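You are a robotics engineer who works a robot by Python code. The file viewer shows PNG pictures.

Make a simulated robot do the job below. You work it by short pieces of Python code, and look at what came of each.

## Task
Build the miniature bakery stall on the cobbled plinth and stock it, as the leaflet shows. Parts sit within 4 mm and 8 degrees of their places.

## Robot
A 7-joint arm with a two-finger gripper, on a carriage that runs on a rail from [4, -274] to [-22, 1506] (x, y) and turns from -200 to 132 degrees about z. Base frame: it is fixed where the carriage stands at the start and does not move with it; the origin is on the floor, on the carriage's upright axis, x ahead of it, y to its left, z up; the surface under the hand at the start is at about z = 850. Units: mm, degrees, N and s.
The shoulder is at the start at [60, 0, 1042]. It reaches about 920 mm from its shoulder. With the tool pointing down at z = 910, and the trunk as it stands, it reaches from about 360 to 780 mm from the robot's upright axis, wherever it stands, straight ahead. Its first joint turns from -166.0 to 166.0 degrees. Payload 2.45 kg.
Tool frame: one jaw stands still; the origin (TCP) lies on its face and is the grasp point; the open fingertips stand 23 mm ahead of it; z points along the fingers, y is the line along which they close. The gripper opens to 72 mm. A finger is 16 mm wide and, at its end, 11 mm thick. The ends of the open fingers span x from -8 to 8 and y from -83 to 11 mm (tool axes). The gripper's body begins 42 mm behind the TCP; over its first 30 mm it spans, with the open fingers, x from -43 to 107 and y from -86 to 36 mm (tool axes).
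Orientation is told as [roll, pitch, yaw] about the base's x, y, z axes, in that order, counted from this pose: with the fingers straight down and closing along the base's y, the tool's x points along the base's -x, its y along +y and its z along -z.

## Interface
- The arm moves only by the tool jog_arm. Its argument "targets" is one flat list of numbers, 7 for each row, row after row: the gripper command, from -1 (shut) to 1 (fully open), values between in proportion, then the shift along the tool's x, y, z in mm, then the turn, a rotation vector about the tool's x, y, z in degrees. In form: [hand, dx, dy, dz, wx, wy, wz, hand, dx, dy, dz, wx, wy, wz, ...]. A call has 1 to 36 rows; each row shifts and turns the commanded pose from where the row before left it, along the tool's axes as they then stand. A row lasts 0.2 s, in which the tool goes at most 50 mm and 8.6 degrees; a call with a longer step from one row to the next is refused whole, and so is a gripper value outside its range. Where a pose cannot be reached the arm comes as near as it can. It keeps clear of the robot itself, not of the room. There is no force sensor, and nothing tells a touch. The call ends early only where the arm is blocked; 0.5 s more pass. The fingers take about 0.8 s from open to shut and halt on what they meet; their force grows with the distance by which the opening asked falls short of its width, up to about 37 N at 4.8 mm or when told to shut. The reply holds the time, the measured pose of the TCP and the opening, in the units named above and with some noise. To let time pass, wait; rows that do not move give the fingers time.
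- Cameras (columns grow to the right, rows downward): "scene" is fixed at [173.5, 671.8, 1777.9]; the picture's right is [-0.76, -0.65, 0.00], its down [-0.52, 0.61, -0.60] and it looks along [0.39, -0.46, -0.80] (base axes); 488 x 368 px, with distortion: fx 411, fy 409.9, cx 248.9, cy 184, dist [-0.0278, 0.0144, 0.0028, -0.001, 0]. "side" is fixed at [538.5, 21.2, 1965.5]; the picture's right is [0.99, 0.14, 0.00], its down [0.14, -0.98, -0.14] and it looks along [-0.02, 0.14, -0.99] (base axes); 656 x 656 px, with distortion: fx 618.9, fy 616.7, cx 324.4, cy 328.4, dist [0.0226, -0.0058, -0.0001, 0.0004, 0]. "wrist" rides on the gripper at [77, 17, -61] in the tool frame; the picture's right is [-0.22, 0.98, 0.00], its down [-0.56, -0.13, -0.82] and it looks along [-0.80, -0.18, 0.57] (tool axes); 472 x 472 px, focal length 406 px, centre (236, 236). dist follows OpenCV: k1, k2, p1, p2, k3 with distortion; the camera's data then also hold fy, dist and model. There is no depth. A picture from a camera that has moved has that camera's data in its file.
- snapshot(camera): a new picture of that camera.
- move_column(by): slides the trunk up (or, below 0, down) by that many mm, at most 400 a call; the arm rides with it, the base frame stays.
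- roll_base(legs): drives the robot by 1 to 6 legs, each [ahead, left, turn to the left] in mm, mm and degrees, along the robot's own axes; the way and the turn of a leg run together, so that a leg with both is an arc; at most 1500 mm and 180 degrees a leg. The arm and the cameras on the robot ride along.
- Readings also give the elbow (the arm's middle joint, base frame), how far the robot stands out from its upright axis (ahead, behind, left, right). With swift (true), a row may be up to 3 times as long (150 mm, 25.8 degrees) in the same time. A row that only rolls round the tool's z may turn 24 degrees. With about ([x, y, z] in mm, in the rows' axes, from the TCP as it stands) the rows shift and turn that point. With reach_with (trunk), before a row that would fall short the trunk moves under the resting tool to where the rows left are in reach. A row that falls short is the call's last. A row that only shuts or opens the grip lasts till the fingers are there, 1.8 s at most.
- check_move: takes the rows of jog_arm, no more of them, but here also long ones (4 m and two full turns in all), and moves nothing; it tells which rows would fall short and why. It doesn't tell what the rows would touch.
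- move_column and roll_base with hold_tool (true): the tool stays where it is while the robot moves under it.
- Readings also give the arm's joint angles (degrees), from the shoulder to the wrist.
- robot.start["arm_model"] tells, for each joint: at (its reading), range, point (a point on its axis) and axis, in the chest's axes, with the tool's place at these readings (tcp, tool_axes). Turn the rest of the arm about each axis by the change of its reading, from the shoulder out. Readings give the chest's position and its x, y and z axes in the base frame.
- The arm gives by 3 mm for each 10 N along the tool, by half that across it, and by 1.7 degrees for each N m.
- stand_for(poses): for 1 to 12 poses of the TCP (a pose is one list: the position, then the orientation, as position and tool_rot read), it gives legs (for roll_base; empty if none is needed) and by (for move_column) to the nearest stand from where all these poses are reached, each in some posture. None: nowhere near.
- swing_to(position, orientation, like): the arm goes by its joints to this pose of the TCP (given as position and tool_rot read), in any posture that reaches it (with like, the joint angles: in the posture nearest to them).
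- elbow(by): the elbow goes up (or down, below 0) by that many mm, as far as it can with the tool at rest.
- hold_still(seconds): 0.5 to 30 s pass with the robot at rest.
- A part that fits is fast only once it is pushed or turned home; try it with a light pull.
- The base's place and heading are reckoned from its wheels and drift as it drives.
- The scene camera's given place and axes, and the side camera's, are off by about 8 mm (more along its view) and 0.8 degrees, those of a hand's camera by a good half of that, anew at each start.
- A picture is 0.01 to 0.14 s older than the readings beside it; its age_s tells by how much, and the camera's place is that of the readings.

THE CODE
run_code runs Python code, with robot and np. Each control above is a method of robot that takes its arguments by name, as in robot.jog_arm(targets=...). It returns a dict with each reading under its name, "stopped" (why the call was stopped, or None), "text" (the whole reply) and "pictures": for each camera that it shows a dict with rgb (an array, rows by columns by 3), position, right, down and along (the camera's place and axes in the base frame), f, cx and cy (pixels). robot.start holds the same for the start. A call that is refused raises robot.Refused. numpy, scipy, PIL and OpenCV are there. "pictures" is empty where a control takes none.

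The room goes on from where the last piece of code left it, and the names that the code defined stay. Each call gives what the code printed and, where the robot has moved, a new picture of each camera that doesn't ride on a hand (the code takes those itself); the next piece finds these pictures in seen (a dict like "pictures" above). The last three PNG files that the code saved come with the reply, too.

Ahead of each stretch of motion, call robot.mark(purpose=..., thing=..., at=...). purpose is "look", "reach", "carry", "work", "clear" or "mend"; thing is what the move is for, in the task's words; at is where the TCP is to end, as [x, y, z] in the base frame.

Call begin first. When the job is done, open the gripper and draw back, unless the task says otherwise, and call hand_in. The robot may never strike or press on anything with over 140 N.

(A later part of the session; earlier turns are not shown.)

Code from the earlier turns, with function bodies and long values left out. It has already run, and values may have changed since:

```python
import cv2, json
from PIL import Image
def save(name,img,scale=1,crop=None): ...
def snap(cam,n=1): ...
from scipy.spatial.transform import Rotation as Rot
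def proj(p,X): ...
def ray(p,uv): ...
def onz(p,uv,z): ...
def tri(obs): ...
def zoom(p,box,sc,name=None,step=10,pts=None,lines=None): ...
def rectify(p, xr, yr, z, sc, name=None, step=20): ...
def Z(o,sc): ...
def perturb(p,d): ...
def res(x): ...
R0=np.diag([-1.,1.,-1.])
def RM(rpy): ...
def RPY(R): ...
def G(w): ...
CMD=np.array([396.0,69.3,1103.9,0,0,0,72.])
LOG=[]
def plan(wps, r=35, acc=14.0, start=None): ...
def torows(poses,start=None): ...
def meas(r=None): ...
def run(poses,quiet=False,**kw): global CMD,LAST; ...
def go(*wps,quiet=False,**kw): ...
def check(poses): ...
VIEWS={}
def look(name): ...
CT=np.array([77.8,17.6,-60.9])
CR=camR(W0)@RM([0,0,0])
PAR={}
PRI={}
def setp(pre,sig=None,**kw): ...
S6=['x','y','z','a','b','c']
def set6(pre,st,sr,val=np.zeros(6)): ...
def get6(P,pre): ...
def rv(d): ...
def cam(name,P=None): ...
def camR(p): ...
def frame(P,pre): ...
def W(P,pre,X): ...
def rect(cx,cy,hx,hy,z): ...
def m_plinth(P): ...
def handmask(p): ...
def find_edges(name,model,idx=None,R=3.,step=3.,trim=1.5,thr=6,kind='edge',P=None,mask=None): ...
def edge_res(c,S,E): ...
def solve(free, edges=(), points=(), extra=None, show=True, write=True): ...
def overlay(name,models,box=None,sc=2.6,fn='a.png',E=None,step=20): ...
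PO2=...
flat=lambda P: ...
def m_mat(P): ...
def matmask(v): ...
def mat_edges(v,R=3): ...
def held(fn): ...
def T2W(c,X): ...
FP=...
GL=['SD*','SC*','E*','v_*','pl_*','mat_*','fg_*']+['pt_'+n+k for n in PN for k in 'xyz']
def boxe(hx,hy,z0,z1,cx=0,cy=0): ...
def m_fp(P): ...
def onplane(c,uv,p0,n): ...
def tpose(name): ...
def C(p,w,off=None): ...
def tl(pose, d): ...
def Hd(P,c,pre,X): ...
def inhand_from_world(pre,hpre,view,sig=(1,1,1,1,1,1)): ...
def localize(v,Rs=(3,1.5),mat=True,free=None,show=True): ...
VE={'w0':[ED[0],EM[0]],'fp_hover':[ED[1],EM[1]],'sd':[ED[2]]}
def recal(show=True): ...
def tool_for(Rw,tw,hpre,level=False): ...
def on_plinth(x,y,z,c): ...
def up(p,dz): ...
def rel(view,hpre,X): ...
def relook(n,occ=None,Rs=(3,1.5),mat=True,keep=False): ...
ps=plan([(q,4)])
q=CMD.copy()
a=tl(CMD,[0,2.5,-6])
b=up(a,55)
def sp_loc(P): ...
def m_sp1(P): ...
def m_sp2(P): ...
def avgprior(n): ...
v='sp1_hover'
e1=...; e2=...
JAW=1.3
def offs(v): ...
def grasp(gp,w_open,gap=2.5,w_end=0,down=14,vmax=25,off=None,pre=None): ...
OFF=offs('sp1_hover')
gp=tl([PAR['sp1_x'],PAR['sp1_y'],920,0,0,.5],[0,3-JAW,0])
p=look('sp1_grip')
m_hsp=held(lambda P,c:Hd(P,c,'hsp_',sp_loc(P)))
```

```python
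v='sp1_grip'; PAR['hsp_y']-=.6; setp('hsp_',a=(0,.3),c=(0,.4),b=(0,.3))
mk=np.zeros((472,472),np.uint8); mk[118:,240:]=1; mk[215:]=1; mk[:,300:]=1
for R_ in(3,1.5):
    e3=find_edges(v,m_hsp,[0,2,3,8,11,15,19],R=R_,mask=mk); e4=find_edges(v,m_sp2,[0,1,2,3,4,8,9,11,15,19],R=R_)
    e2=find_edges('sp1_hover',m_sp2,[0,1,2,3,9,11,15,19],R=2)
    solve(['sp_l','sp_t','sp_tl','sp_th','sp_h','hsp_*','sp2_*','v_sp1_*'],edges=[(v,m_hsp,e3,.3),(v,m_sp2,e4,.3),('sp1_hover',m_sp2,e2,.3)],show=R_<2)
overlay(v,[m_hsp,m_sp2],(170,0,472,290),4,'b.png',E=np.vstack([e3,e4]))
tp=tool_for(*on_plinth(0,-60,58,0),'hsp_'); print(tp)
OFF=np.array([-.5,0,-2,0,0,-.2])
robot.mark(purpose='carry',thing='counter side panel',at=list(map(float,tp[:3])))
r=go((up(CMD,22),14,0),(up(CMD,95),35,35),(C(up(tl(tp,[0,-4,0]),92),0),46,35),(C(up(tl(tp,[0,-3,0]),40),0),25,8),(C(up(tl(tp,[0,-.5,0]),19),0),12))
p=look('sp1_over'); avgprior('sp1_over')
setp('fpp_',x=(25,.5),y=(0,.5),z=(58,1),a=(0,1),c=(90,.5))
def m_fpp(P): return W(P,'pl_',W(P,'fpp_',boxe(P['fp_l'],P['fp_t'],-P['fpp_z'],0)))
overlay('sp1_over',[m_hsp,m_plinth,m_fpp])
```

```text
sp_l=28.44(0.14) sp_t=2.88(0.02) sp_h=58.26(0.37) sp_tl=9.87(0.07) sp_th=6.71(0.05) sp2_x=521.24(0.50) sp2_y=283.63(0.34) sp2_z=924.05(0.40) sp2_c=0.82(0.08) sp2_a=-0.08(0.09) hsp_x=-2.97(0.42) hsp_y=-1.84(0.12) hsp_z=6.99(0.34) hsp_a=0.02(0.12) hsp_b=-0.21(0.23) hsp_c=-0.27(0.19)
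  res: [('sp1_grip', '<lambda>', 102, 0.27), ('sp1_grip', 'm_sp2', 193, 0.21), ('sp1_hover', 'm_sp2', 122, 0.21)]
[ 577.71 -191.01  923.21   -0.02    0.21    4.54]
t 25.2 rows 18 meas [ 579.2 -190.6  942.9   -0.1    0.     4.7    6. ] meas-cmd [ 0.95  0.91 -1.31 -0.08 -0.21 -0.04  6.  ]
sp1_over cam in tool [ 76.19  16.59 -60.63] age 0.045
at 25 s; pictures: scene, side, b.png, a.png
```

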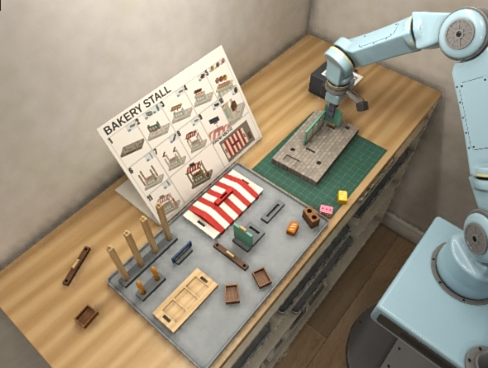

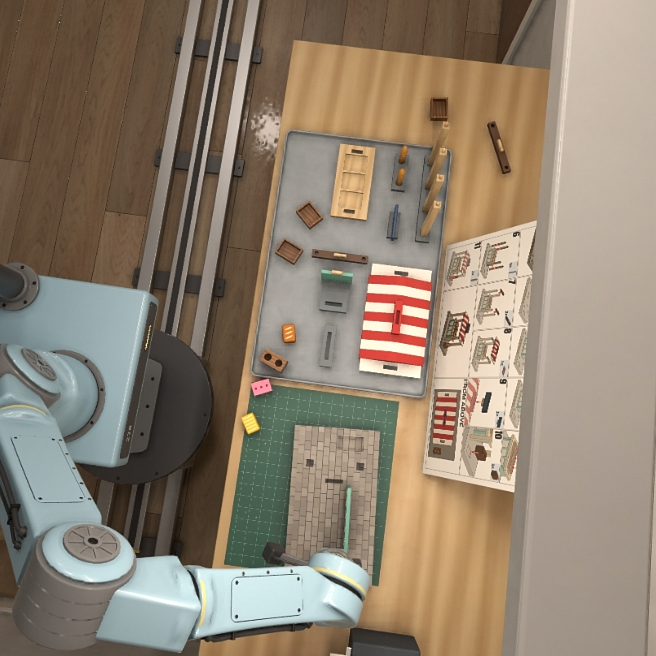

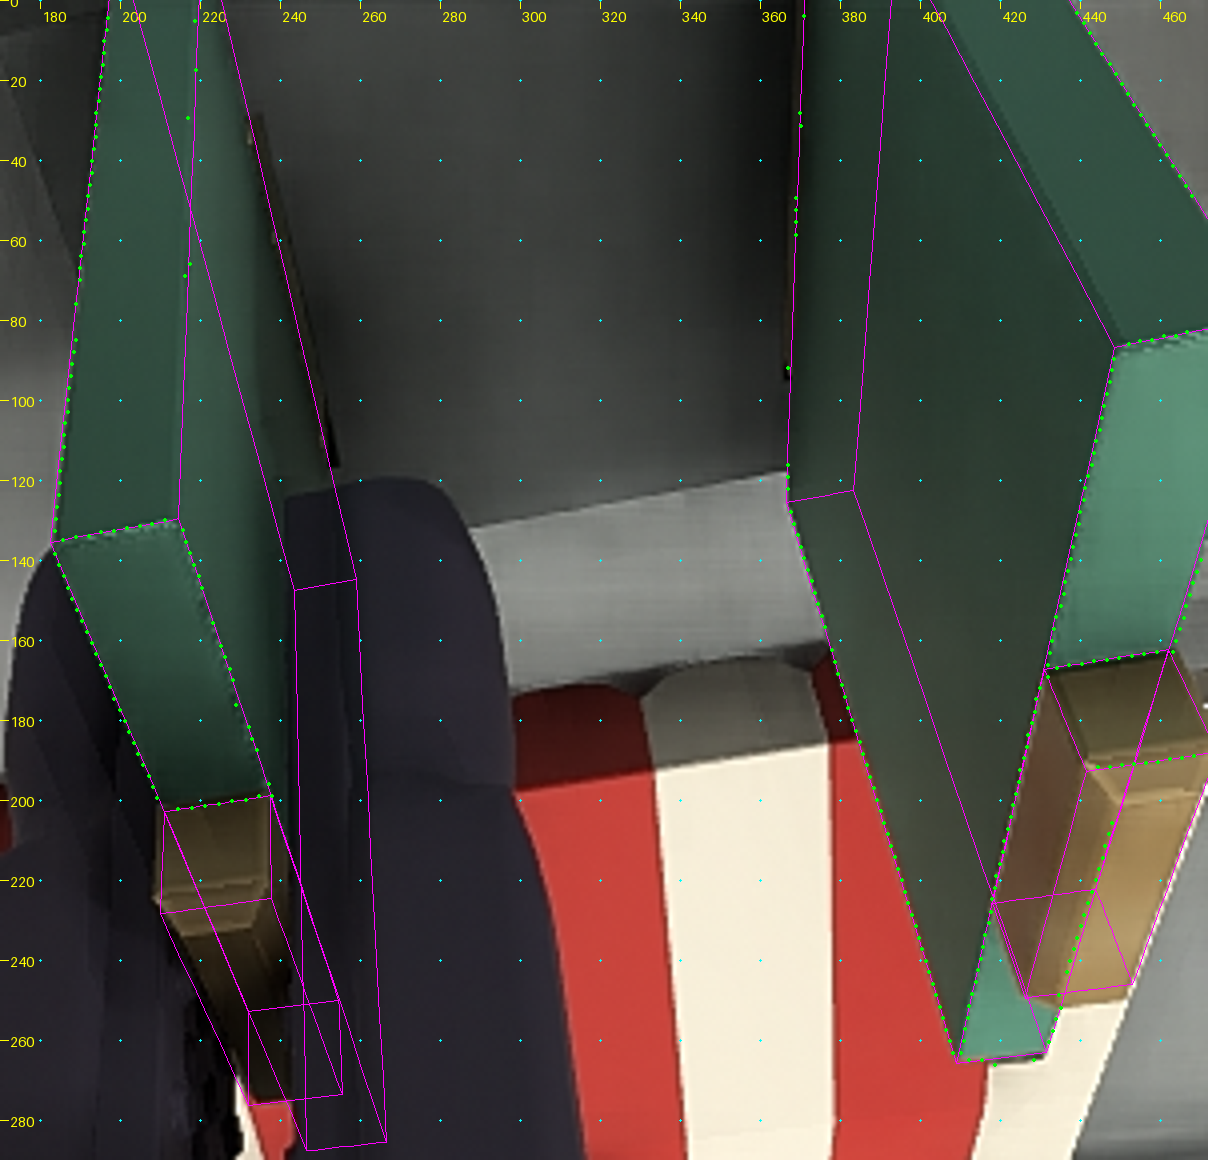

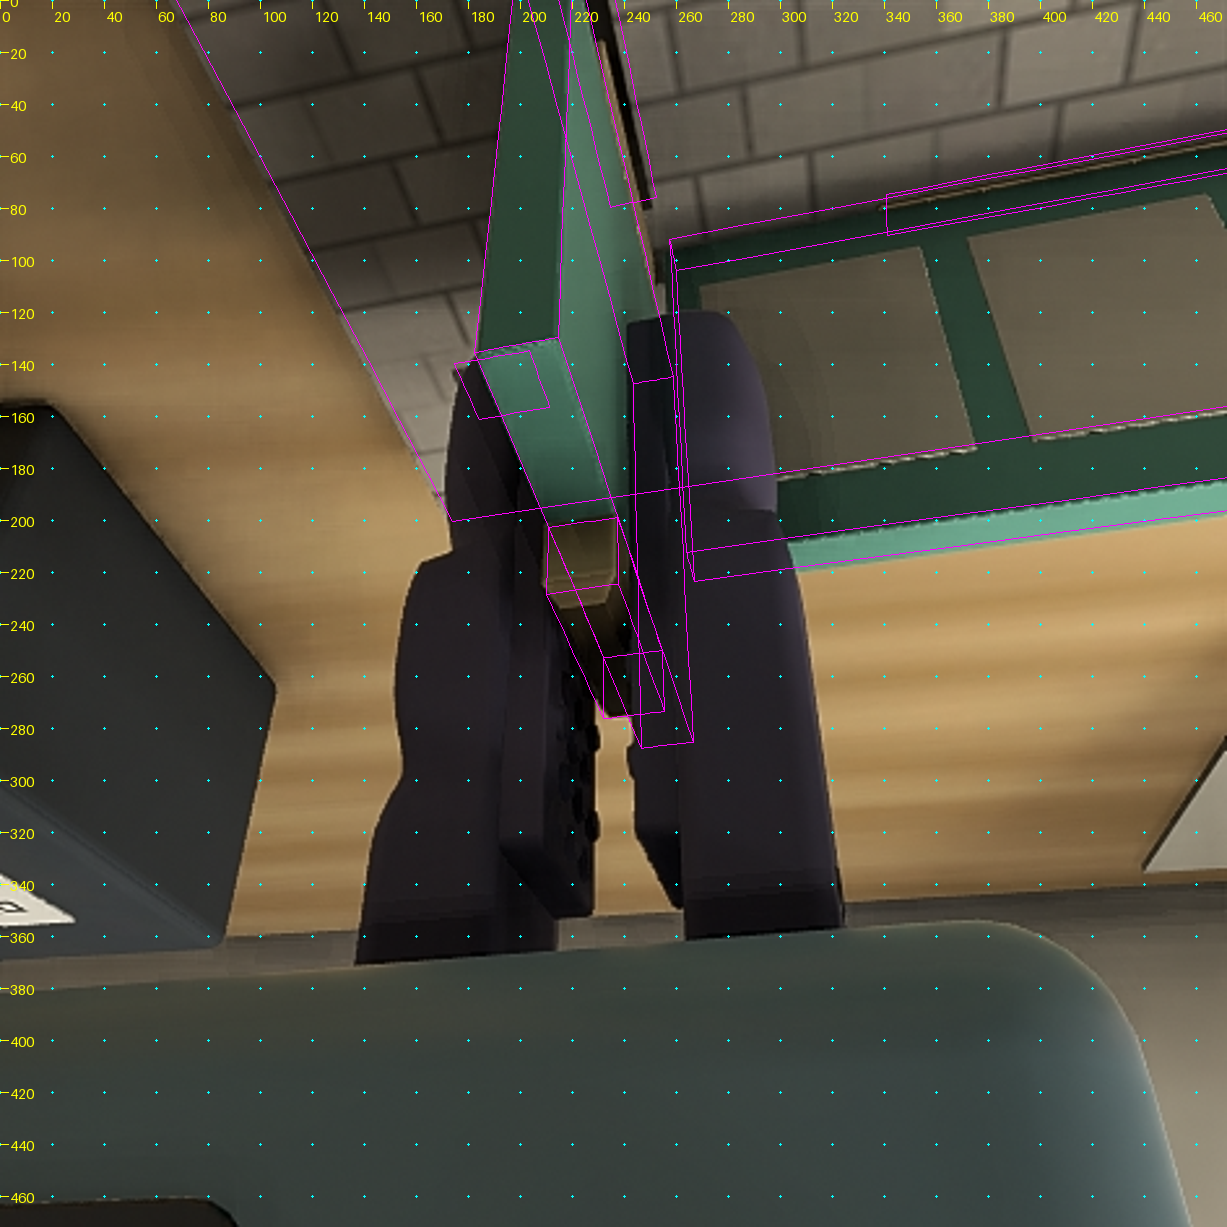

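```python
TS=3.; TX0,TY0=-76.,-109.; TW,TH=int(152*TS),int(262*TS)
_gx,_gy=np.meshgrid(TX0+(np.arange(TW)+.5)/TS,TY0+(np.arange(TH)+.5)/TS)
def ortho(v,P=None):
    P=P or PAR; c=cam(v,P); X=W(P,'pl_',np.stack([_gx,_gy,0*_gx],-1)); uv=proj(c,X).astype(np.float32)-.5
    dep=(X-c['position'])@c['along']; g=VIEWS[v]['rgb'].astype(np.float32).mean(2)
    im=cv2.remap(g,uv[...,0],uv[...,1],cv2.INTER_CUBIC)
    m=(cv2.remap(1-handmask(VIEWS[v]),uv[...,0],uv[...,1],cv2.INTER_NEAREST)>0)&(dep>10)&(uv.min(-1)>1)&(uv.max(-1)<g.shape[0]-2)
    d=np.linalg.norm(X-c['position'],axis=-1); res=dep/c['f']*d/np.abs(c['position'][2]-P['pl_z'])
    L=np.log(np.maximum(im,5)); mf=m.astype(np.float32)
    hp=cv2.GaussianBlur(L,(0,0),.35*TS)-cv2.GaussianBlur(L*mf,(0,0),1.6*TS)/np.maximum(cv2.GaussianBlur(mf,(0,0),1.6*TS),1e-3)
    return np.clip(hp,-.25,.25)*mf,m,res
def build_tex(vs):
    global TEX,TEXM
    num=np.zeros((TH,TW),np.float32);den=num.copy()
    for v in vs:
        hp,m,res=ortho(v); m=cv2.erode(m.astype(np.uint8),np.ones((7,7),np.uint8)); w=m/np.maximum(res,.3)**3; num+=hp*w; den+=w
    TEX=(num/np.maximum(den,1e-9)).astype(np.float32); TEXM=den>0
build_tex(['w0','fp_hover','fp_over','sd'])
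Image.fromarray(np.uint8(np.clip(TEX[::-1]*500+128,0,255))).resize((TW*3//2,TH*3//2)).save('c.png')
def tex_points(v,half=8,srch=3.,stepmm=7,thr=.62):
    hp,m,res=ortho(v); c=cam(v); h=int(half*TS); s=int(srch*TS); out=[]
    for j in range(h+s,TH-h-s,int(stepmm*TS)):
        for i in range(h+s,TW-h-s,int(stepmm*TS)):
            if not m[j-h:j+h,i-h:i+h].all() or not TEXM[j-h-s:j+h+s,i-h-s:i+h+s].all(): continue
            Rr=cv2.matchTemplate(TEX[j-h-s:j+h+s,i-h-s:i+h+s],hp[j-h:j+h,i-h:i+h].astype(np.float32),cv2.TM_CCOEFF_NORMED)
            b,a=np.unravel_index(Rr.argmax(),Rr.shape)
            if Rr[b,a]<thr or min(a,b)==0 or max(a,b)==2*s: continue
            cx_=Rr[b,a-1]-2*Rr[b,a]+Rr[b,a+1]; cy_=Rr[b-1,a]-2*Rr[b,a]+Rr[b+1,a]
            if max(cx_,cy_)>-.008: continue
            dx=a-s+.5*(Rr[b,a-1]-Rr[b,a+1])/cx_; dy=b-s+.5*(Rr[b-1,a]-Rr[b+1,a])/cy_
            X=np.array([TX0+i/TS,TY0+j/TS,0]); out.append((X+[dx/TS,dy/TS,0],proj(c,W(PAR,'pl_',X))))
    if not out: return []
    X=np.array([o[0] for o in out]); uv=np.array([o[1] for o in out])
    return [(v,lambda P:W(P,'pl_',X),uv,.6*max(1,np.sqrt(len(X)/20)))]
VP={}
def loc(v,extra_edges=lambda R:[],free=(),pl=True,mat=True,srch=(3.5,1.5),Rs=(3,1.5),show=True):
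    fr=['v_'+v+k for k in S6]+list(free)
    for s_,R_ in zip(srch,Rs):
        tp_=tex_points(v,srch=s_)
        if tp_ and s_==srch[0]: solve(fr,points=tp_,show=False)
        ed=([(v,m_plinth,find_edges(v,m_plinth,R=R_),.3)] if pl else [])+([mat_edges(v,max(R_,2))] if mat else [])+extra_edges(R_)
        sd=solve(fr,edges=ed,points=tp_,show=bool(show and R_==Rs[-1]))
    if tp_: e=proj(cam(v),tp_[0][1](PAR))-tp_[0][2]; print('  tex',len(e),'med px',np.median(np.abs(e),0))
    print('  true',tpose(v),'true-cmd',offs(v),'v',get6(PAR,'v_'+v),'sd',np.array([sd['v_'+v+k] for k in S6]))
    return ed,tp_
v='sp1_over'; VIEWS[v]['occ']=[[[194,0],[228,0],[262,130],[262,290],[230,290],[180,135]],[[254,94],[472,50],[472,200],[262,228]]]; VIEWS[v].pop('_m',None)
mk2=np.zeros((472,472),np.uint8); mk2[118:,:312]=1
ed,tp_=loc(v,lambda R:[(v,m_fpp,find_edges(v,m_fpp,[0,2,6,11],R=R,mask=mk2),.3)],free=['fpp_*'])
print('grip view',tpose('sp1_grip'))
zg=PAR['sp2_z']-tpose('sp1_grip')[2]; print('z in hand from the stand',zg, 'x', PAR['sp2_x']-tpose('sp1_grip')[0])
setp('hsp_',z=(zg,.15)); solve(['hsp_*'],edges=[('sp1_grip',m_hsp,e3,.3)])
print(rel(v,'hsp_',[[15,0,-68],[-15,0,-68],[0,0,0]]))
overlay(v,[m_hsp,m_plinth,m_fpp],(160,0,400,240),5,'a.png'); overlay(v,[],(200,0,290,130),9,'b.png',step=10)
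```

```text
fpp_x=24.49(0.33) fpp_y=-0.36(0.07) fpp_z=57.96(0.27) fpp_a=-0.78(0.33) fpp_c=89.88(0.15)
  res: [('sp1_over', 'm_plinth', 74, 0.16), ('sp1_over', 'm_fpp', 174, 0.18)]
  tex 20 med px [0.27 0.16]
  true [ 578.69 -190.58  942.64   -0.13    0.16    4.63] true-cmd [ 0.43  0.93 -1.58 -0.11 -0.05 -0.12] v [-2.06  1.16  0.14  0.13  0.03 -0.01] sd [0.12 0.09 0.12 0.07 0.08 0.05]
grip view [522.85 240.94 918.88   0.34   0.16   0.52]
z in hand from the stand 5.166435086738602 x -1.6113582915644429
hsp_x=-1.68(0.14) hsp_y=-2.18(0.09) hsp_z=5.45(0.14) hsp_a=-0.19(0.12) hsp_b=-0.33(0.23) hsp_c=-0.09(0.21)
  res: [('sp1_grip', '<lambda>', 102, 0.26)]
[[ 17.5  -60.29   7.94]
 [-12.5  -60.43   7.85]
 [  2.29 -59.97  75.89]]
at 25 s; pictures: c.png, a.png, b.png
```

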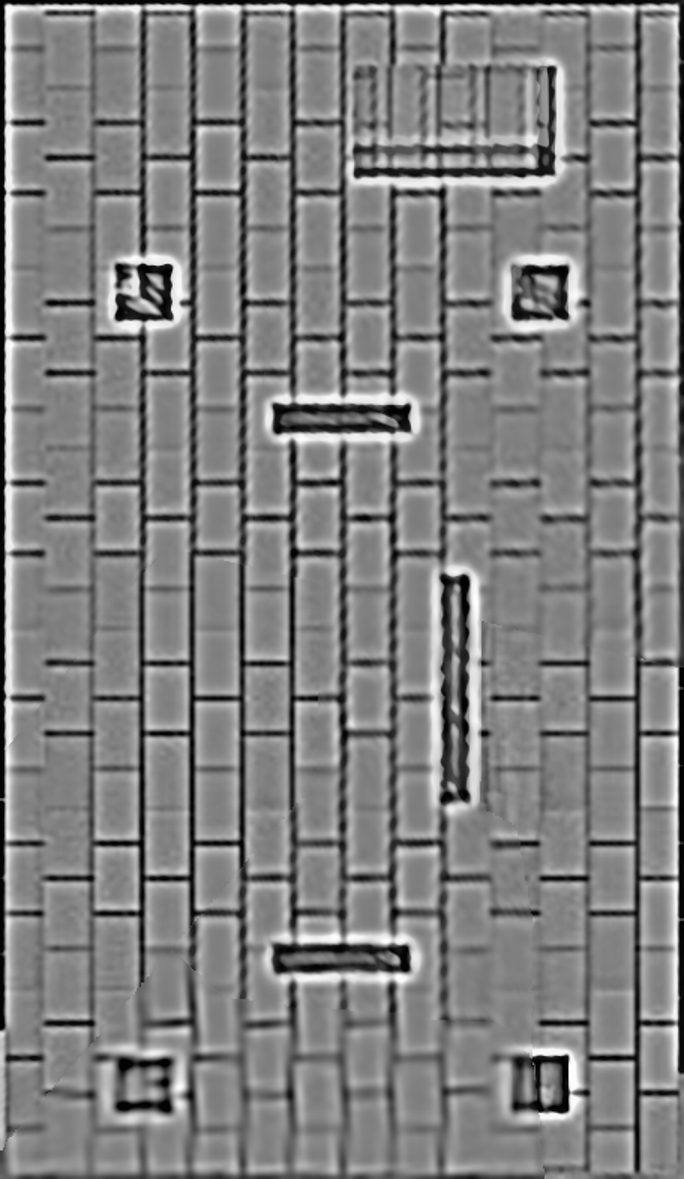

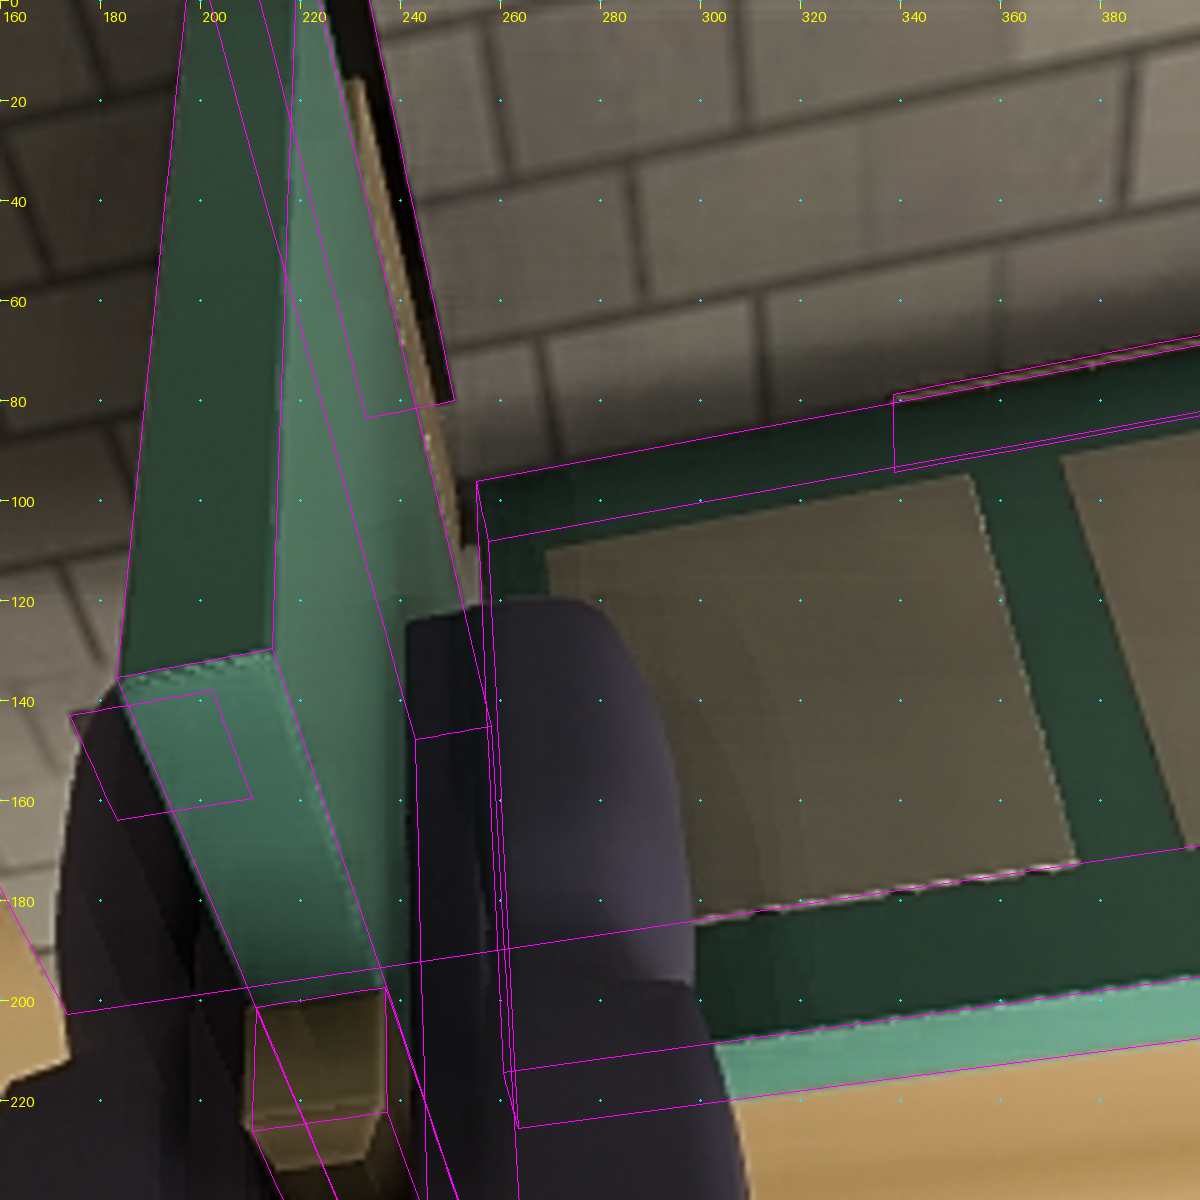

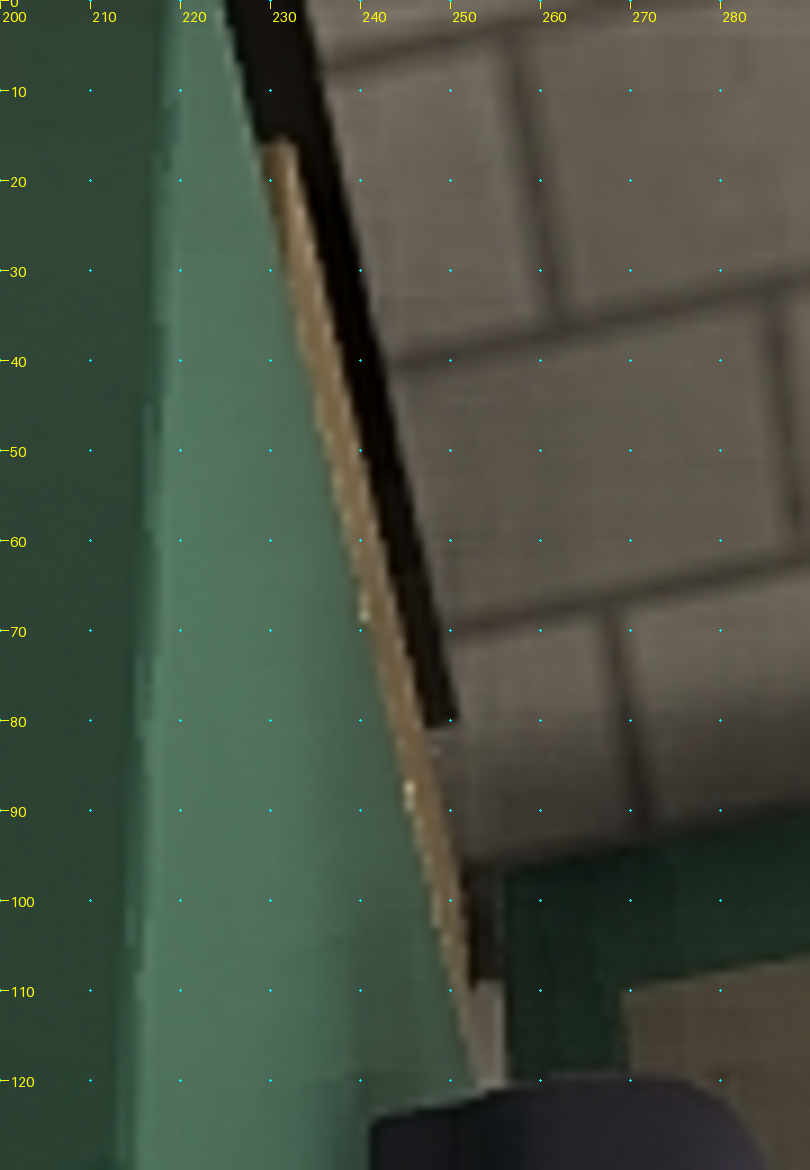

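```python
c=cam(v); print(proj(c,Hd(PAR,c,'hsp_',[[-15,2.9,-66.5],[-15,2.9,-68],[15,2.9,-58]])))
VE[v]=[e for e in ed if e[1] is not m_fpp]; VP[v]=tp_
for n in VE:
    if 'tcp' in VIEWS[n]:
        keep=get6(PAR,'v_'+n); avgprior(n); PAR.update({'v_'+n+k:float(x) for k,x in zip(S6,keep)})
def recal(show=True):
    ed=[e for v in VE for e in VE[v]]; pts=[e for v in VP for e in VP[v]]
    fr=[g for g in GL if g!='v_*']+['v_'+v+k for v in VE for k in S6]
    solve(fr,edges=ed,points=PO2+FP+pts,extra=flat,show=False)
    if show:
        print('E',get6(PAR,'E'),'pl',[round(PAR['pl_'+k],2) for k in 'xyzc'],'mat',[round(PAR['mat_'+k],2) for k in 'xyzc'],'fg',[round(PAR['fg_'+k],2) for k in 'dxz'])
        for v in VE:
            if 'tcp' in VIEWS[v]: print(' ',v,'v',get6(PAR,'v_'+v),'true-cmd',offs(v),'true-read',tpose(v)-VIEWS[v]['tcp'][:6])
E_old=get6(PAR,'E'); recal()
setp('hsp_',z=(PAR['hsp_z']-(PAR['Ez']-E_old[2]),.15)); solve(['hsp_*'],edges=[('sp1_grip',m_hsp,e3,.3)])
print(rel(v,'hsp_',[[15,0,-68],[-15,0,-68],[0,0,0]]))
tp=tool_for(*on_plinth(0,-60,58,0),'hsp_'); OFF=offs(v); print(tp,OFF)
```

```text
[[231.54  17.99]
 [231.54  15.51]
 [251.47 116.72]]
E [-1.85 -2.87 -1.38 -0.32  0.26  0.17] pl [571.46, -133.26, 872.33, 4.42] mat [484.26, 38.65, 850.62, 0.81] fg [1.09, 7.62, 23.07]
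  w0 v [ 0.82 -0.93 -0.05  0.02 -0.07 -0.02] true-cmd [ 0.02  0.27  0.05  0.02 -0.07 -0.02] true-read [ 0.02  0.27  0.05  0.02 -0.07 -0.02]
  fp_hover v [ 0.02 -0.23  0.75  0.06  0.06  0.05] true-cmd [-0.77 -0.06 -0.29 -0.27  0.06 -0.19] true-read [-0.27 -0.46  1.01 -0.07 -0.14  0.01]
  fp_grip v [-0.06  0.79 -0.17  0.02 -0.06  0.06] true-cmd [-1.08 -1.26 -0.08 -0.28  0.14 -0.15] true-read [-0.18 -0.45 -0.64 -0.04  0.09 -0.02]
  fp_over v [ 0.5   0.03 -0.34 -0.02 -0.04  0.01] true-cmd [ 0.44  0.16 -2.66 -0.03  0.34 -0.33] true-read [ 0.14 -0.44 -0.03  0.02  0.04  0.01]
  fp_in v [-0.35 -0.42 -0.7   0.02  0.    0.01] true-cmd [ 0.19 -0.57  2.21  0.32  0.37 -0.23] true-read [-0.4  -0.18  0.02 -0.02 -0.   -0.06]
  sp1_over v [-0.96  1.    0.34  0.09 -0.03 -0.01] true-cmd [ 1.53  0.76 -1.38 -0.16 -0.11 -0.11] true-read [ 0.58 -0.15 -0.06 -0.08  0.11 -0.07]
hsp_x=-2.06(0.14) hsp_y=-1.95(0.09) hsp_z=6.01(0.13) hsp_a=-0.23(0.11) hsp_b=-0.50(0.22) hsp_c=-0.06(0.22)
  res: [('sp1_grip', '<lambda>', 102, 0.28)]
[[ 17.3  -60.34   8.63]
 [-12.7  -60.42   8.42]
 [  1.82 -59.9   76.52]]
[ 577.93 -190.96  924.31    0.23    0.5     4.48] [ 1.53  0.76 -1.38 -0.16 -0.11 -0.11]
at 25 s; pictures: none, as the robot has not moved
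```

```python
def corrected(view,hpre,tip,target,yaw=None,level=0.):
    """commanded pose that puts the held point `tip` at `target` (world), from the state seen in `view`"""
    c=cam(view); cmd=VIEWS[view]['cmd'].copy(); Rh,th=frame(PAR,hpre); U=c['Rt']@R0; Rw=U@Rh
    dR=np.eye(3)
    if level:
        ax=np.cross(Rw[:,2],[0,0,1]); dR=rv(np.degrees(ax)*level)
    if yaw is not None:
        M=dR@Rw; dy=(yaw-np.degrees(np.arctan2(M[1,0],M[0,0]))+90)%180-90; dR=rv([0,0,dy])@dR
    arm=dR@U@(Rh@np.asarray(tip,float)+th); pt=np.asarray(target)-arm
    q=cmd.copy(); q[:3]+=pt-c['pt']; q[3:6]=RPY(dR@RM(cmd[3:6])); print('  shift',q-cmd)
    return q
q=corrected(v,'hsp_',[0,0,-68],W(PAR,'pl_',[0,-60,-10]),yaw=PAR['pl_c'])
robot.mark(purpose='work',thing='counter side panel',at=[577.9,-191,924.3])
r=go((up(q,14),4,1.5),(up(q,-3.5),5))
p=look('sp1_in'); avgprior('sp1_in'); p['occ']=VIEWS[v]['occ'][:1]+[[[254,110],[472,60],[472,260],[262,280]]]
loc('sp1_in',show=False); print(rel('sp1_in','hsp_',[[15,0,-58],[-15,0,-58],[0,0,0]]))
overlay('sp1_in',[m_hsp,m_plinth,m_fpp],sc=2)
```

```text
shift [ -2.31   0.2  -18.53   0.     0.    -0.16   0.  ]
t 26.5 rows 5 meas [ 578.9 -188.8  932.8   -0.4   -0.2    4.8    6. ] meas-cmd [ 2.96  2.51 10.61 -0.38 -0.41  0.22  6.  ]
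sp1_in cam in tool [ 77.09  17.1  -61.39] age 0.029
  tex 20 med px [0.37 0.19]
  true [ 579.88 -190.2   932.26   -0.45   -0.18    4.71] true-cmd [ 3.95  1.11 10.08 -0.42 -0.39  0.12] v [ 0.31 -0.81 -0.98  0.02 -0.04 -0.04] sd [0.11 0.09 0.12 0.07 0.08 0.06]
[[ 17.63 -59.95   8.13]
 [-12.37 -60.08   7.78]
 [  1.94 -59.33  65.95]]
at 27 s; pictures: scene, side, a.png
```

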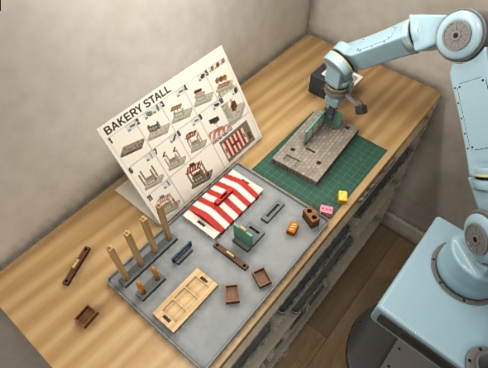

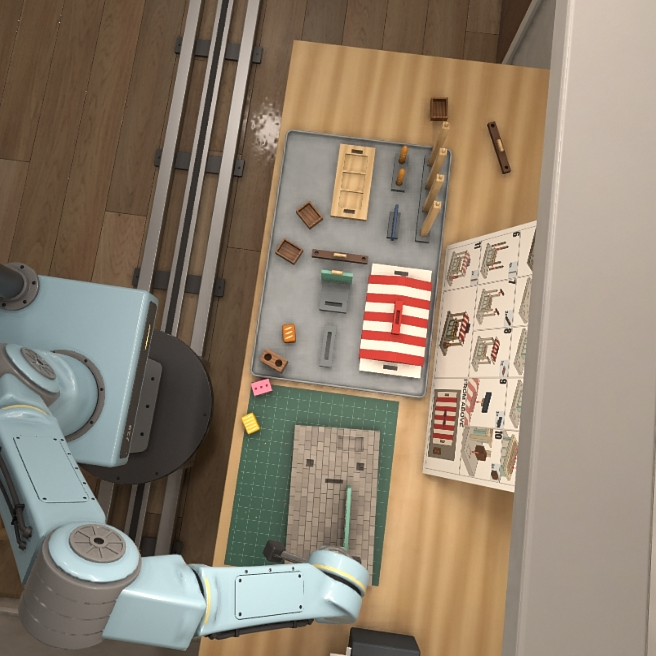

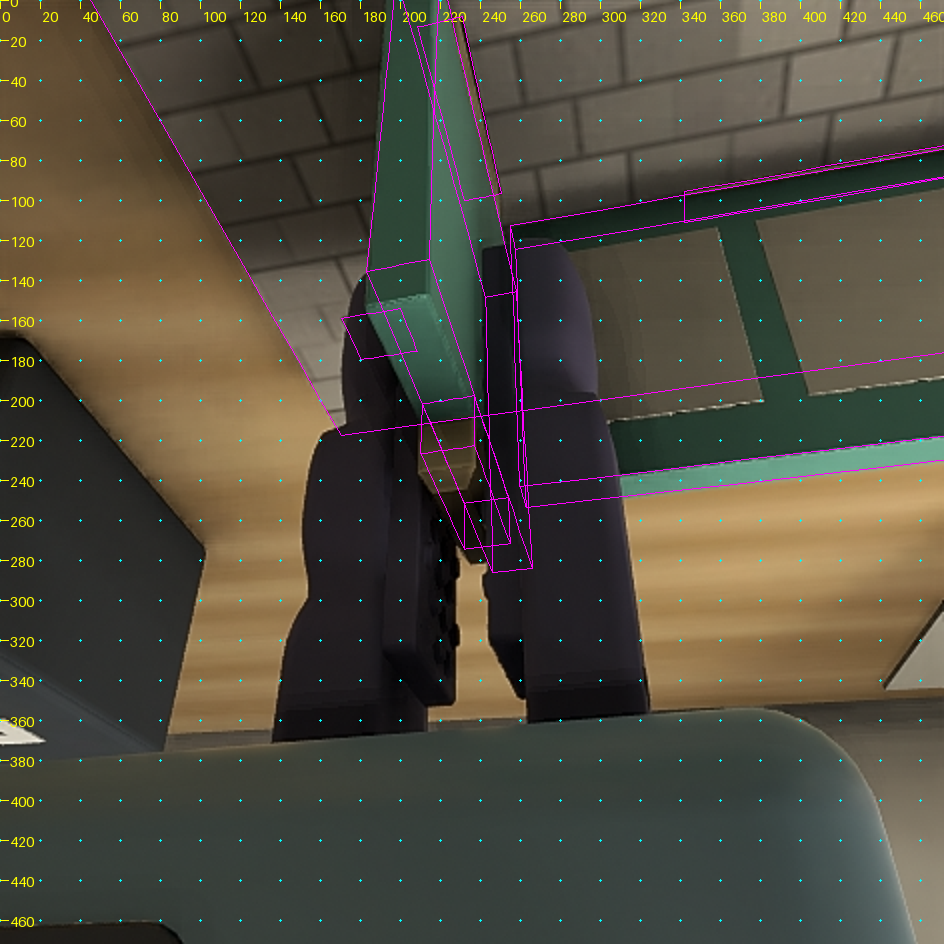

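```python
v='sp1_in'; old=get6(PAR,'hsp_')
setp('hsp_',x=(old[0],3),z=(old[2],3),y=(old[1],.15),b=(0,6),a=(old[3],.2),c=(old[5],.3))
zoom(VIEWS[v],(170,0,290,290),4.6,'a.png',step=10)
PAR['hsp_b']=2; PAR['hsp_z']=8.5
for R_ in(6,3,1.5):
    e5=find_edges(v,m_hsp,[0,2,3,6,8,11,15,19],R=R_,mask=(mk*(np.arange(472)[:,None]>224)|(mk*(np.arange(472)[None]>238))).astype(np.uint8)); solve(['hsp_*'],edges=[(v,m_hsp,e5,.3)],show=R_<2)
overlay(v,[m_hsp,m_plinth],(170,0,290,290),4.6,'b.png',E=e5)
print(rel(v,'hsp_',[[15,0,-68],[-15,0,-68],[0,0,0]])); print(LOG[-2:])
```

```text
hsp_x=-2.38(0.13) hsp_y=-1.78(0.05) hsp_z=8.87(0.12) hsp_a=-0.11(0.04) hsp_b=3.06(0.14) hsp_c=-0.22(0.12)
  res: [('sp1_in', '<lambda>', 169, 0.18)]
[[ 13.17 -59.79   0.14]
 [-16.79 -59.82   1.65]
 [  1.61 -59.14  68.8 ]]
[(25.2, array([ 578.25, -191.51,  944.21,   -0.02,    0.21,    4.74,    0.  ]), array([ 579.2, -190.6,  942.9,   -0.1,    0. ,    4.7,    6. ]), [38.4, 44.1, 28.5, 93.4, -41.5, 57.7, -19.5]), (26.5, array([ 575.94, -191.31,  922.19,   -0.02,    0.21,    4.58,    0.  ]), array([ 578.9, -188.8,  932.8,   -0.4,   -0.2,    4.8,    6. ]), [38.0, 44.9, 27.8, 93.9, -41.6, 55.7, -18.4])]
at 27 s; pictures: a.png, b.png
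```

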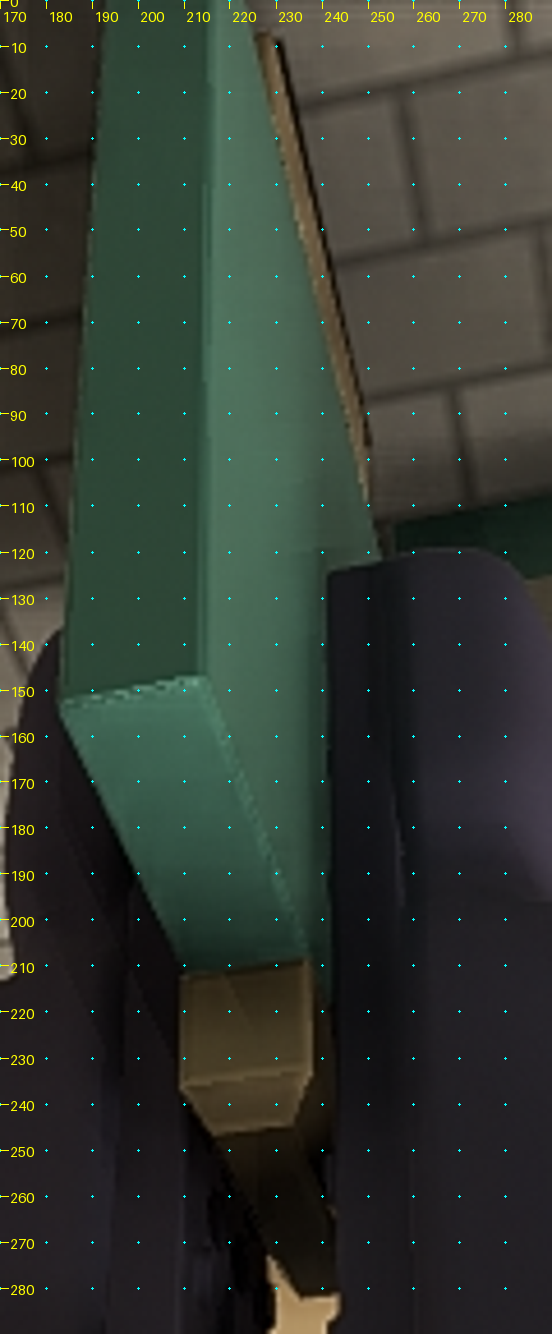

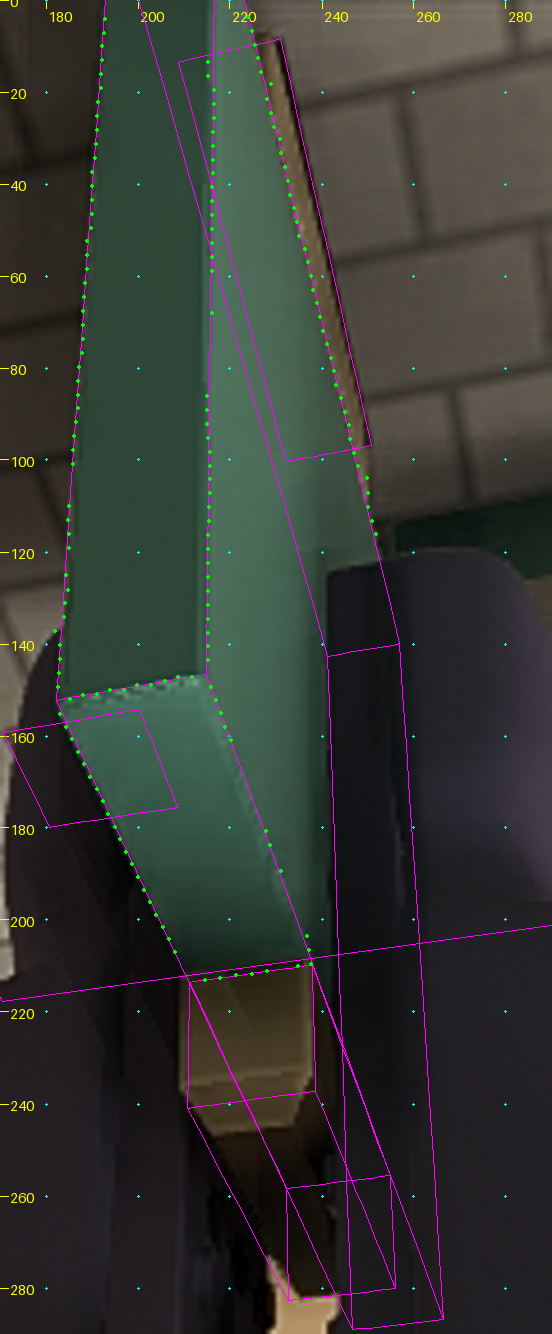

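```python
PAR['hsp_b']=3.0
tp=tool_for(*on_plinth(0,-60,58,0),'hsp_'); print(tp)
OFF=np.array([.5,.5,-1.5,-.15,-.1,-.1])
robot.mark(purpose='mend',thing='counter side panel',at=list(map(float,tp[:3])))
q=CMD.copy(); q[2]=937.5; q[0]+=1.5
r=go((q,8,1),(C(up(tp,15),0),4))
def held_fit(v,model,idx,free,mask,Rs=(3,1.5),show=True):
    for R_ in Rs:
        e=find_edges(v,model,idx,R=R_,mask=mask); solve(free,edges=[(v,model,e,.3)],show=show and R_==Rs[-1])
    return e
v='sp1_over2'; p=look(v); avgprior(v); p['occ']=VIEWS['sp1_over']['occ'][:1]+[[[250,90],[472,40],[472,260],[262,280]]]
loc(v,show=False)
MK_SP=(mk*(np.arange(472)[:,None]>224)|(mk*(np.arange(472)[None]>238))).astype(np.uint8)
e=held_fit(v,m_hsp,[0,2,3,6,8,11,15,19],['hsp_*'],MK_SP)
print(rel(v,'hsp_',[[15,0,-70],[-15,0,-70],[0,0,0]]))
c=cam(v); pts=proj(c,Hd(PAR,c,'hsp_',[[-15,2.9,-68.5],[15,2.9,-58]])); print(pts)
overlay(v,[m_hsp,m_plinth],(170,0,290,290),4.6,'a.png',E=e); zoom(p,(200,0,290,130),9,'b.png',pts=pts)
```

```text
[ 578.78 -191.06  921.6     0.1    -3.      4.63]
t 28.3 rows 7 meas [ 577.9 -193.6  937.4    0.2   -3.     4.8    6. ] meas-cmd [-0.38 -2.04 -0.7  -0.05 -0.1   0.07  6.  ]
sp1_over2 cam in tool [ 76.79  18.97 -61.54] age 0.047
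  tex 11 med px [0.34 0.25]
  true [ 579.03 -192.56  937.47    0.1    -3.13    4.74] true-cmd [ 0.75 -1.   -0.63 -0.15 -0.23  0.01] v [ 0.13 -0.11 -0.88  0.11  0.02  0.01] sd [0.13 0.09 0.14 0.07 0.08 0.06]
hsp_x=-2.29(0.14) hsp_y=-1.77(0.05) hsp_z=8.84(0.12) hsp_a=-0.11(0.04) hsp_b=3.11(0.15) hsp_c=-0.20(0.12)
  res: [('sp1_over2', '<lambda>', 168, 0.17)]
[[ 15.23 -61.47   3.85]
 [-14.77 -61.54   3.84]
 [  0.21 -61.5   73.84]]
[[229.17   5.91]
 [250.11 111.74]]
at 28 s; pictures: scene, side, a.png, b.png
```

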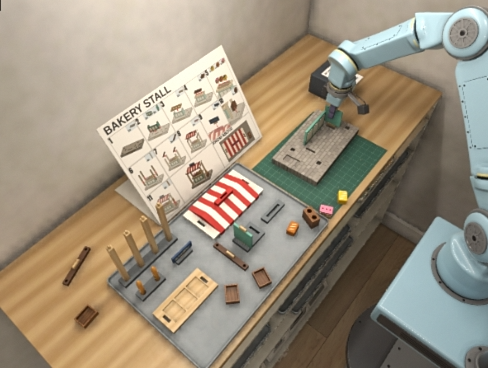

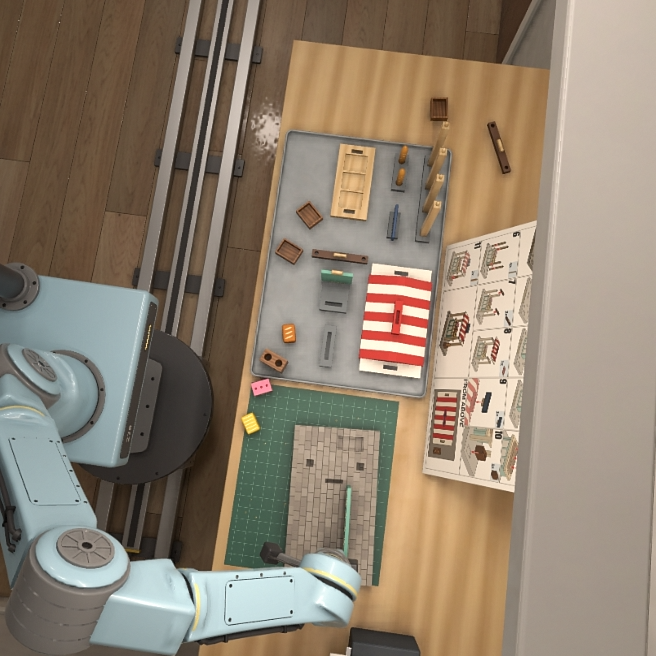

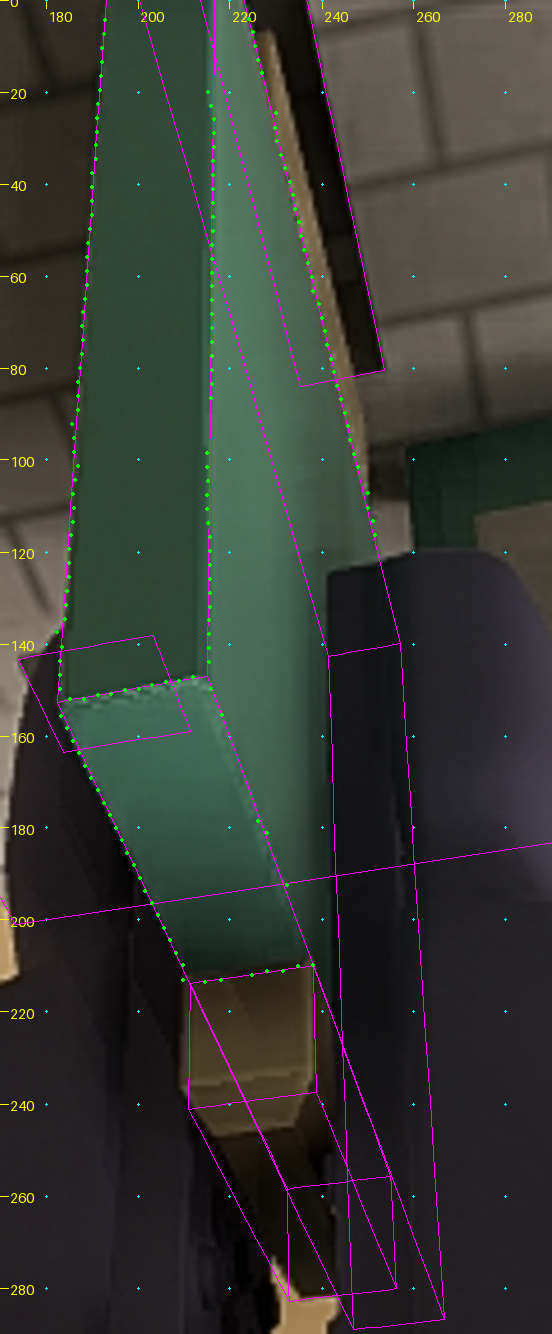

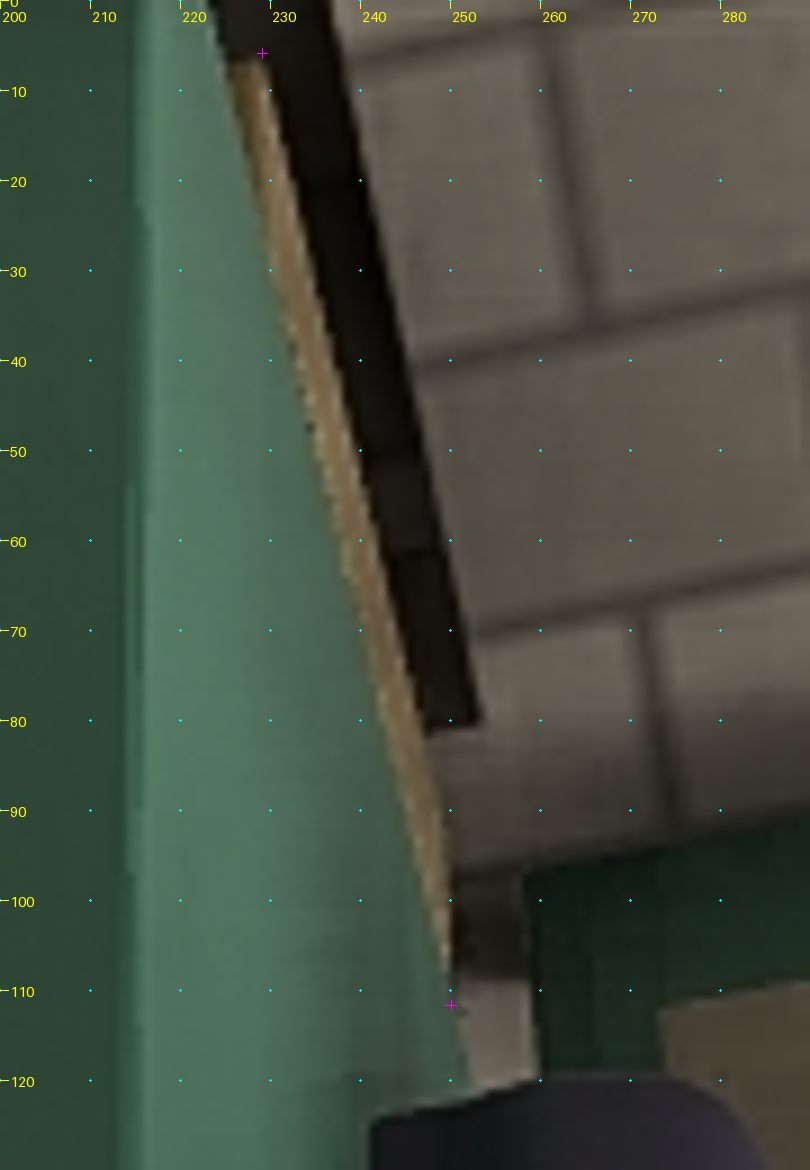

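```python
robot.mark(purpose='work',thing='counter side panel',at=[578.8,-191,921.6])
q=CMD.copy(); q[0]-=.2; q[1]+=1.2; q[2]-=8
r=go((q+[0,0,6.5,0,0,0,0],3,.5),(q,3))
v='sp1_in2'; p=look(v); avgprior(v); p['occ']=VIEWS['sp1_over2']['occ']
loc(v,show=False); e=held_fit(v,m_hsp,[0,2,3,6,8,11,15,19],['hsp_*'],MK_SP)
print(rel(v,'hsp_',[[15,0,-70],[-15,0,-70],[0,0,0]]))
```

```text
t 29.1 rows 3 meas [ 578.3 -190.5  931.5    0.1   -3.     4.8    6. ] meas-cmd [ 0.22 -0.14  1.4  -0.15 -0.1   0.07  6.  ]
sp1_in2 cam in tool [ 77.11  18.18 -60.49] age 0.031
  tex 14 med px [0.38 0.26]
  true [ 578.72 -190.69  930.49    0.04   -3.03    4.71] true-cmd [ 0.64 -0.33  0.38 -0.21 -0.13 -0.02] v [-0.28 -0.58 -0.73  0.05  0.01  0.  ] sd [0.13 0.1  0.15 0.07 0.08 0.06]
hsp_x=-2.31(0.14) hsp_y=-1.77(0.05) hsp_z=8.87(0.12) hsp_a=-0.17(0.04) hsp_b=3.10(0.15) hsp_c=-0.22(0.12)
  res: [('sp1_in2', '<lambda>', 169, 0.18)]
[[ 14.96 -59.72  -3.14]
 [-15.04 -59.76  -3.1 ]
 [  0.04 -59.6   66.88]]
at 29 s; pictures: scene, side
```

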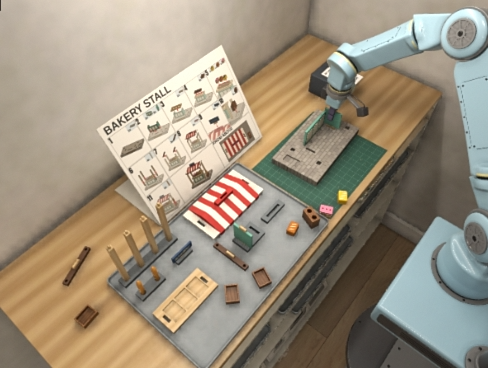

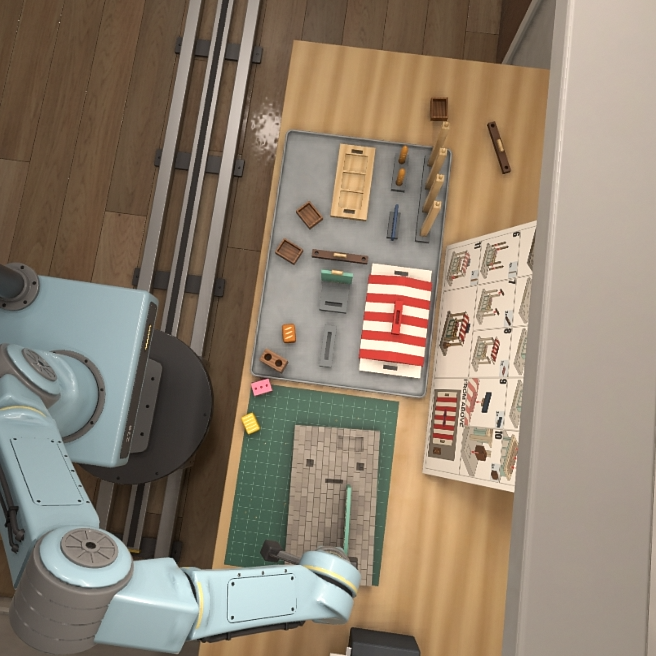

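```python
q=CMD.copy(); q[2]=918
r=go((q,5))
v='sp1_in3'; p=look(v); avgprior(v); p['occ']=VIEWS['sp1_over2']['occ'][:1]+[[[250,110],[472,60],[472,300],[262,320]]]
loc(v,show=False); e=held_fit(v,m_hsp,[0,2,3,6,8,11,15,19],['hsp_*'],MK_SP)
top=rel(v,'hsp_',[[28,0,0],[-28,0,0]]); print(top)
def release(v,w,side=2.5):
    # unload the press, then open in place
    q=CMD.copy(); q[2]=tpose(v)[2]-.3; q2=q.copy(); q2[6]=w
    return run([q,q2],quiet=True)
if abs(top[:,2].mean()-58)<1:
    robot.mark(purpose='clear',thing='counter side panel',at=[578.8,-188,985])
    release(v,16)
    robot.mark(purpose='reach',thing='counter side panel',at=[521.2,285.5,920])
    a=tl(CMD,[0,2.5,-6]); b=up(a,62)
    r=go((a,8,3),(b,30,22),([505,240,992,0,0,1,20],46,30),([505,290,975,0,0,.8,20],30))
    v='sp2_hover'; p=look(v); avgprior(v); overlay(v,[m_sp2],sc=2)
```

```text
t 30.0 rows 3 meas [ 577.9 -191.2  923.3    0.    -3.5    4.7    6. ] meas-cmd [-0.18 -0.84  5.3  -0.25 -0.6  -0.03  6.  ]
sp1_in3 cam in tool [ 78.11  18.05 -61.18] age 0.032
  tex 22 med px [0.39 0.17]
  true [ 578.16 -190.84  922.75    0.02   -3.53    4.65] true-cmd [ 0.09 -0.48  4.75 -0.22 -0.63 -0.08] v [ 0.61  0.05 -0.85  0.02 -0.    0.04] sd [0.1  0.08 0.1  0.07 0.08 0.06]
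hsp_x=-2.58(0.14) hsp_y=-1.65(0.05) hsp_z=9.06(0.12) hsp_a=-0.07(0.05) hsp_b=3.35(0.15) hsp_c=-0.20(0.13)
  res: [('sp1_in3', '<lambda>', 171, 0.2)]
[[ 27.11 -59.58  59.39]
 [-28.89 -59.62  59.21]]
at 30 s; pictures: scene, side
```

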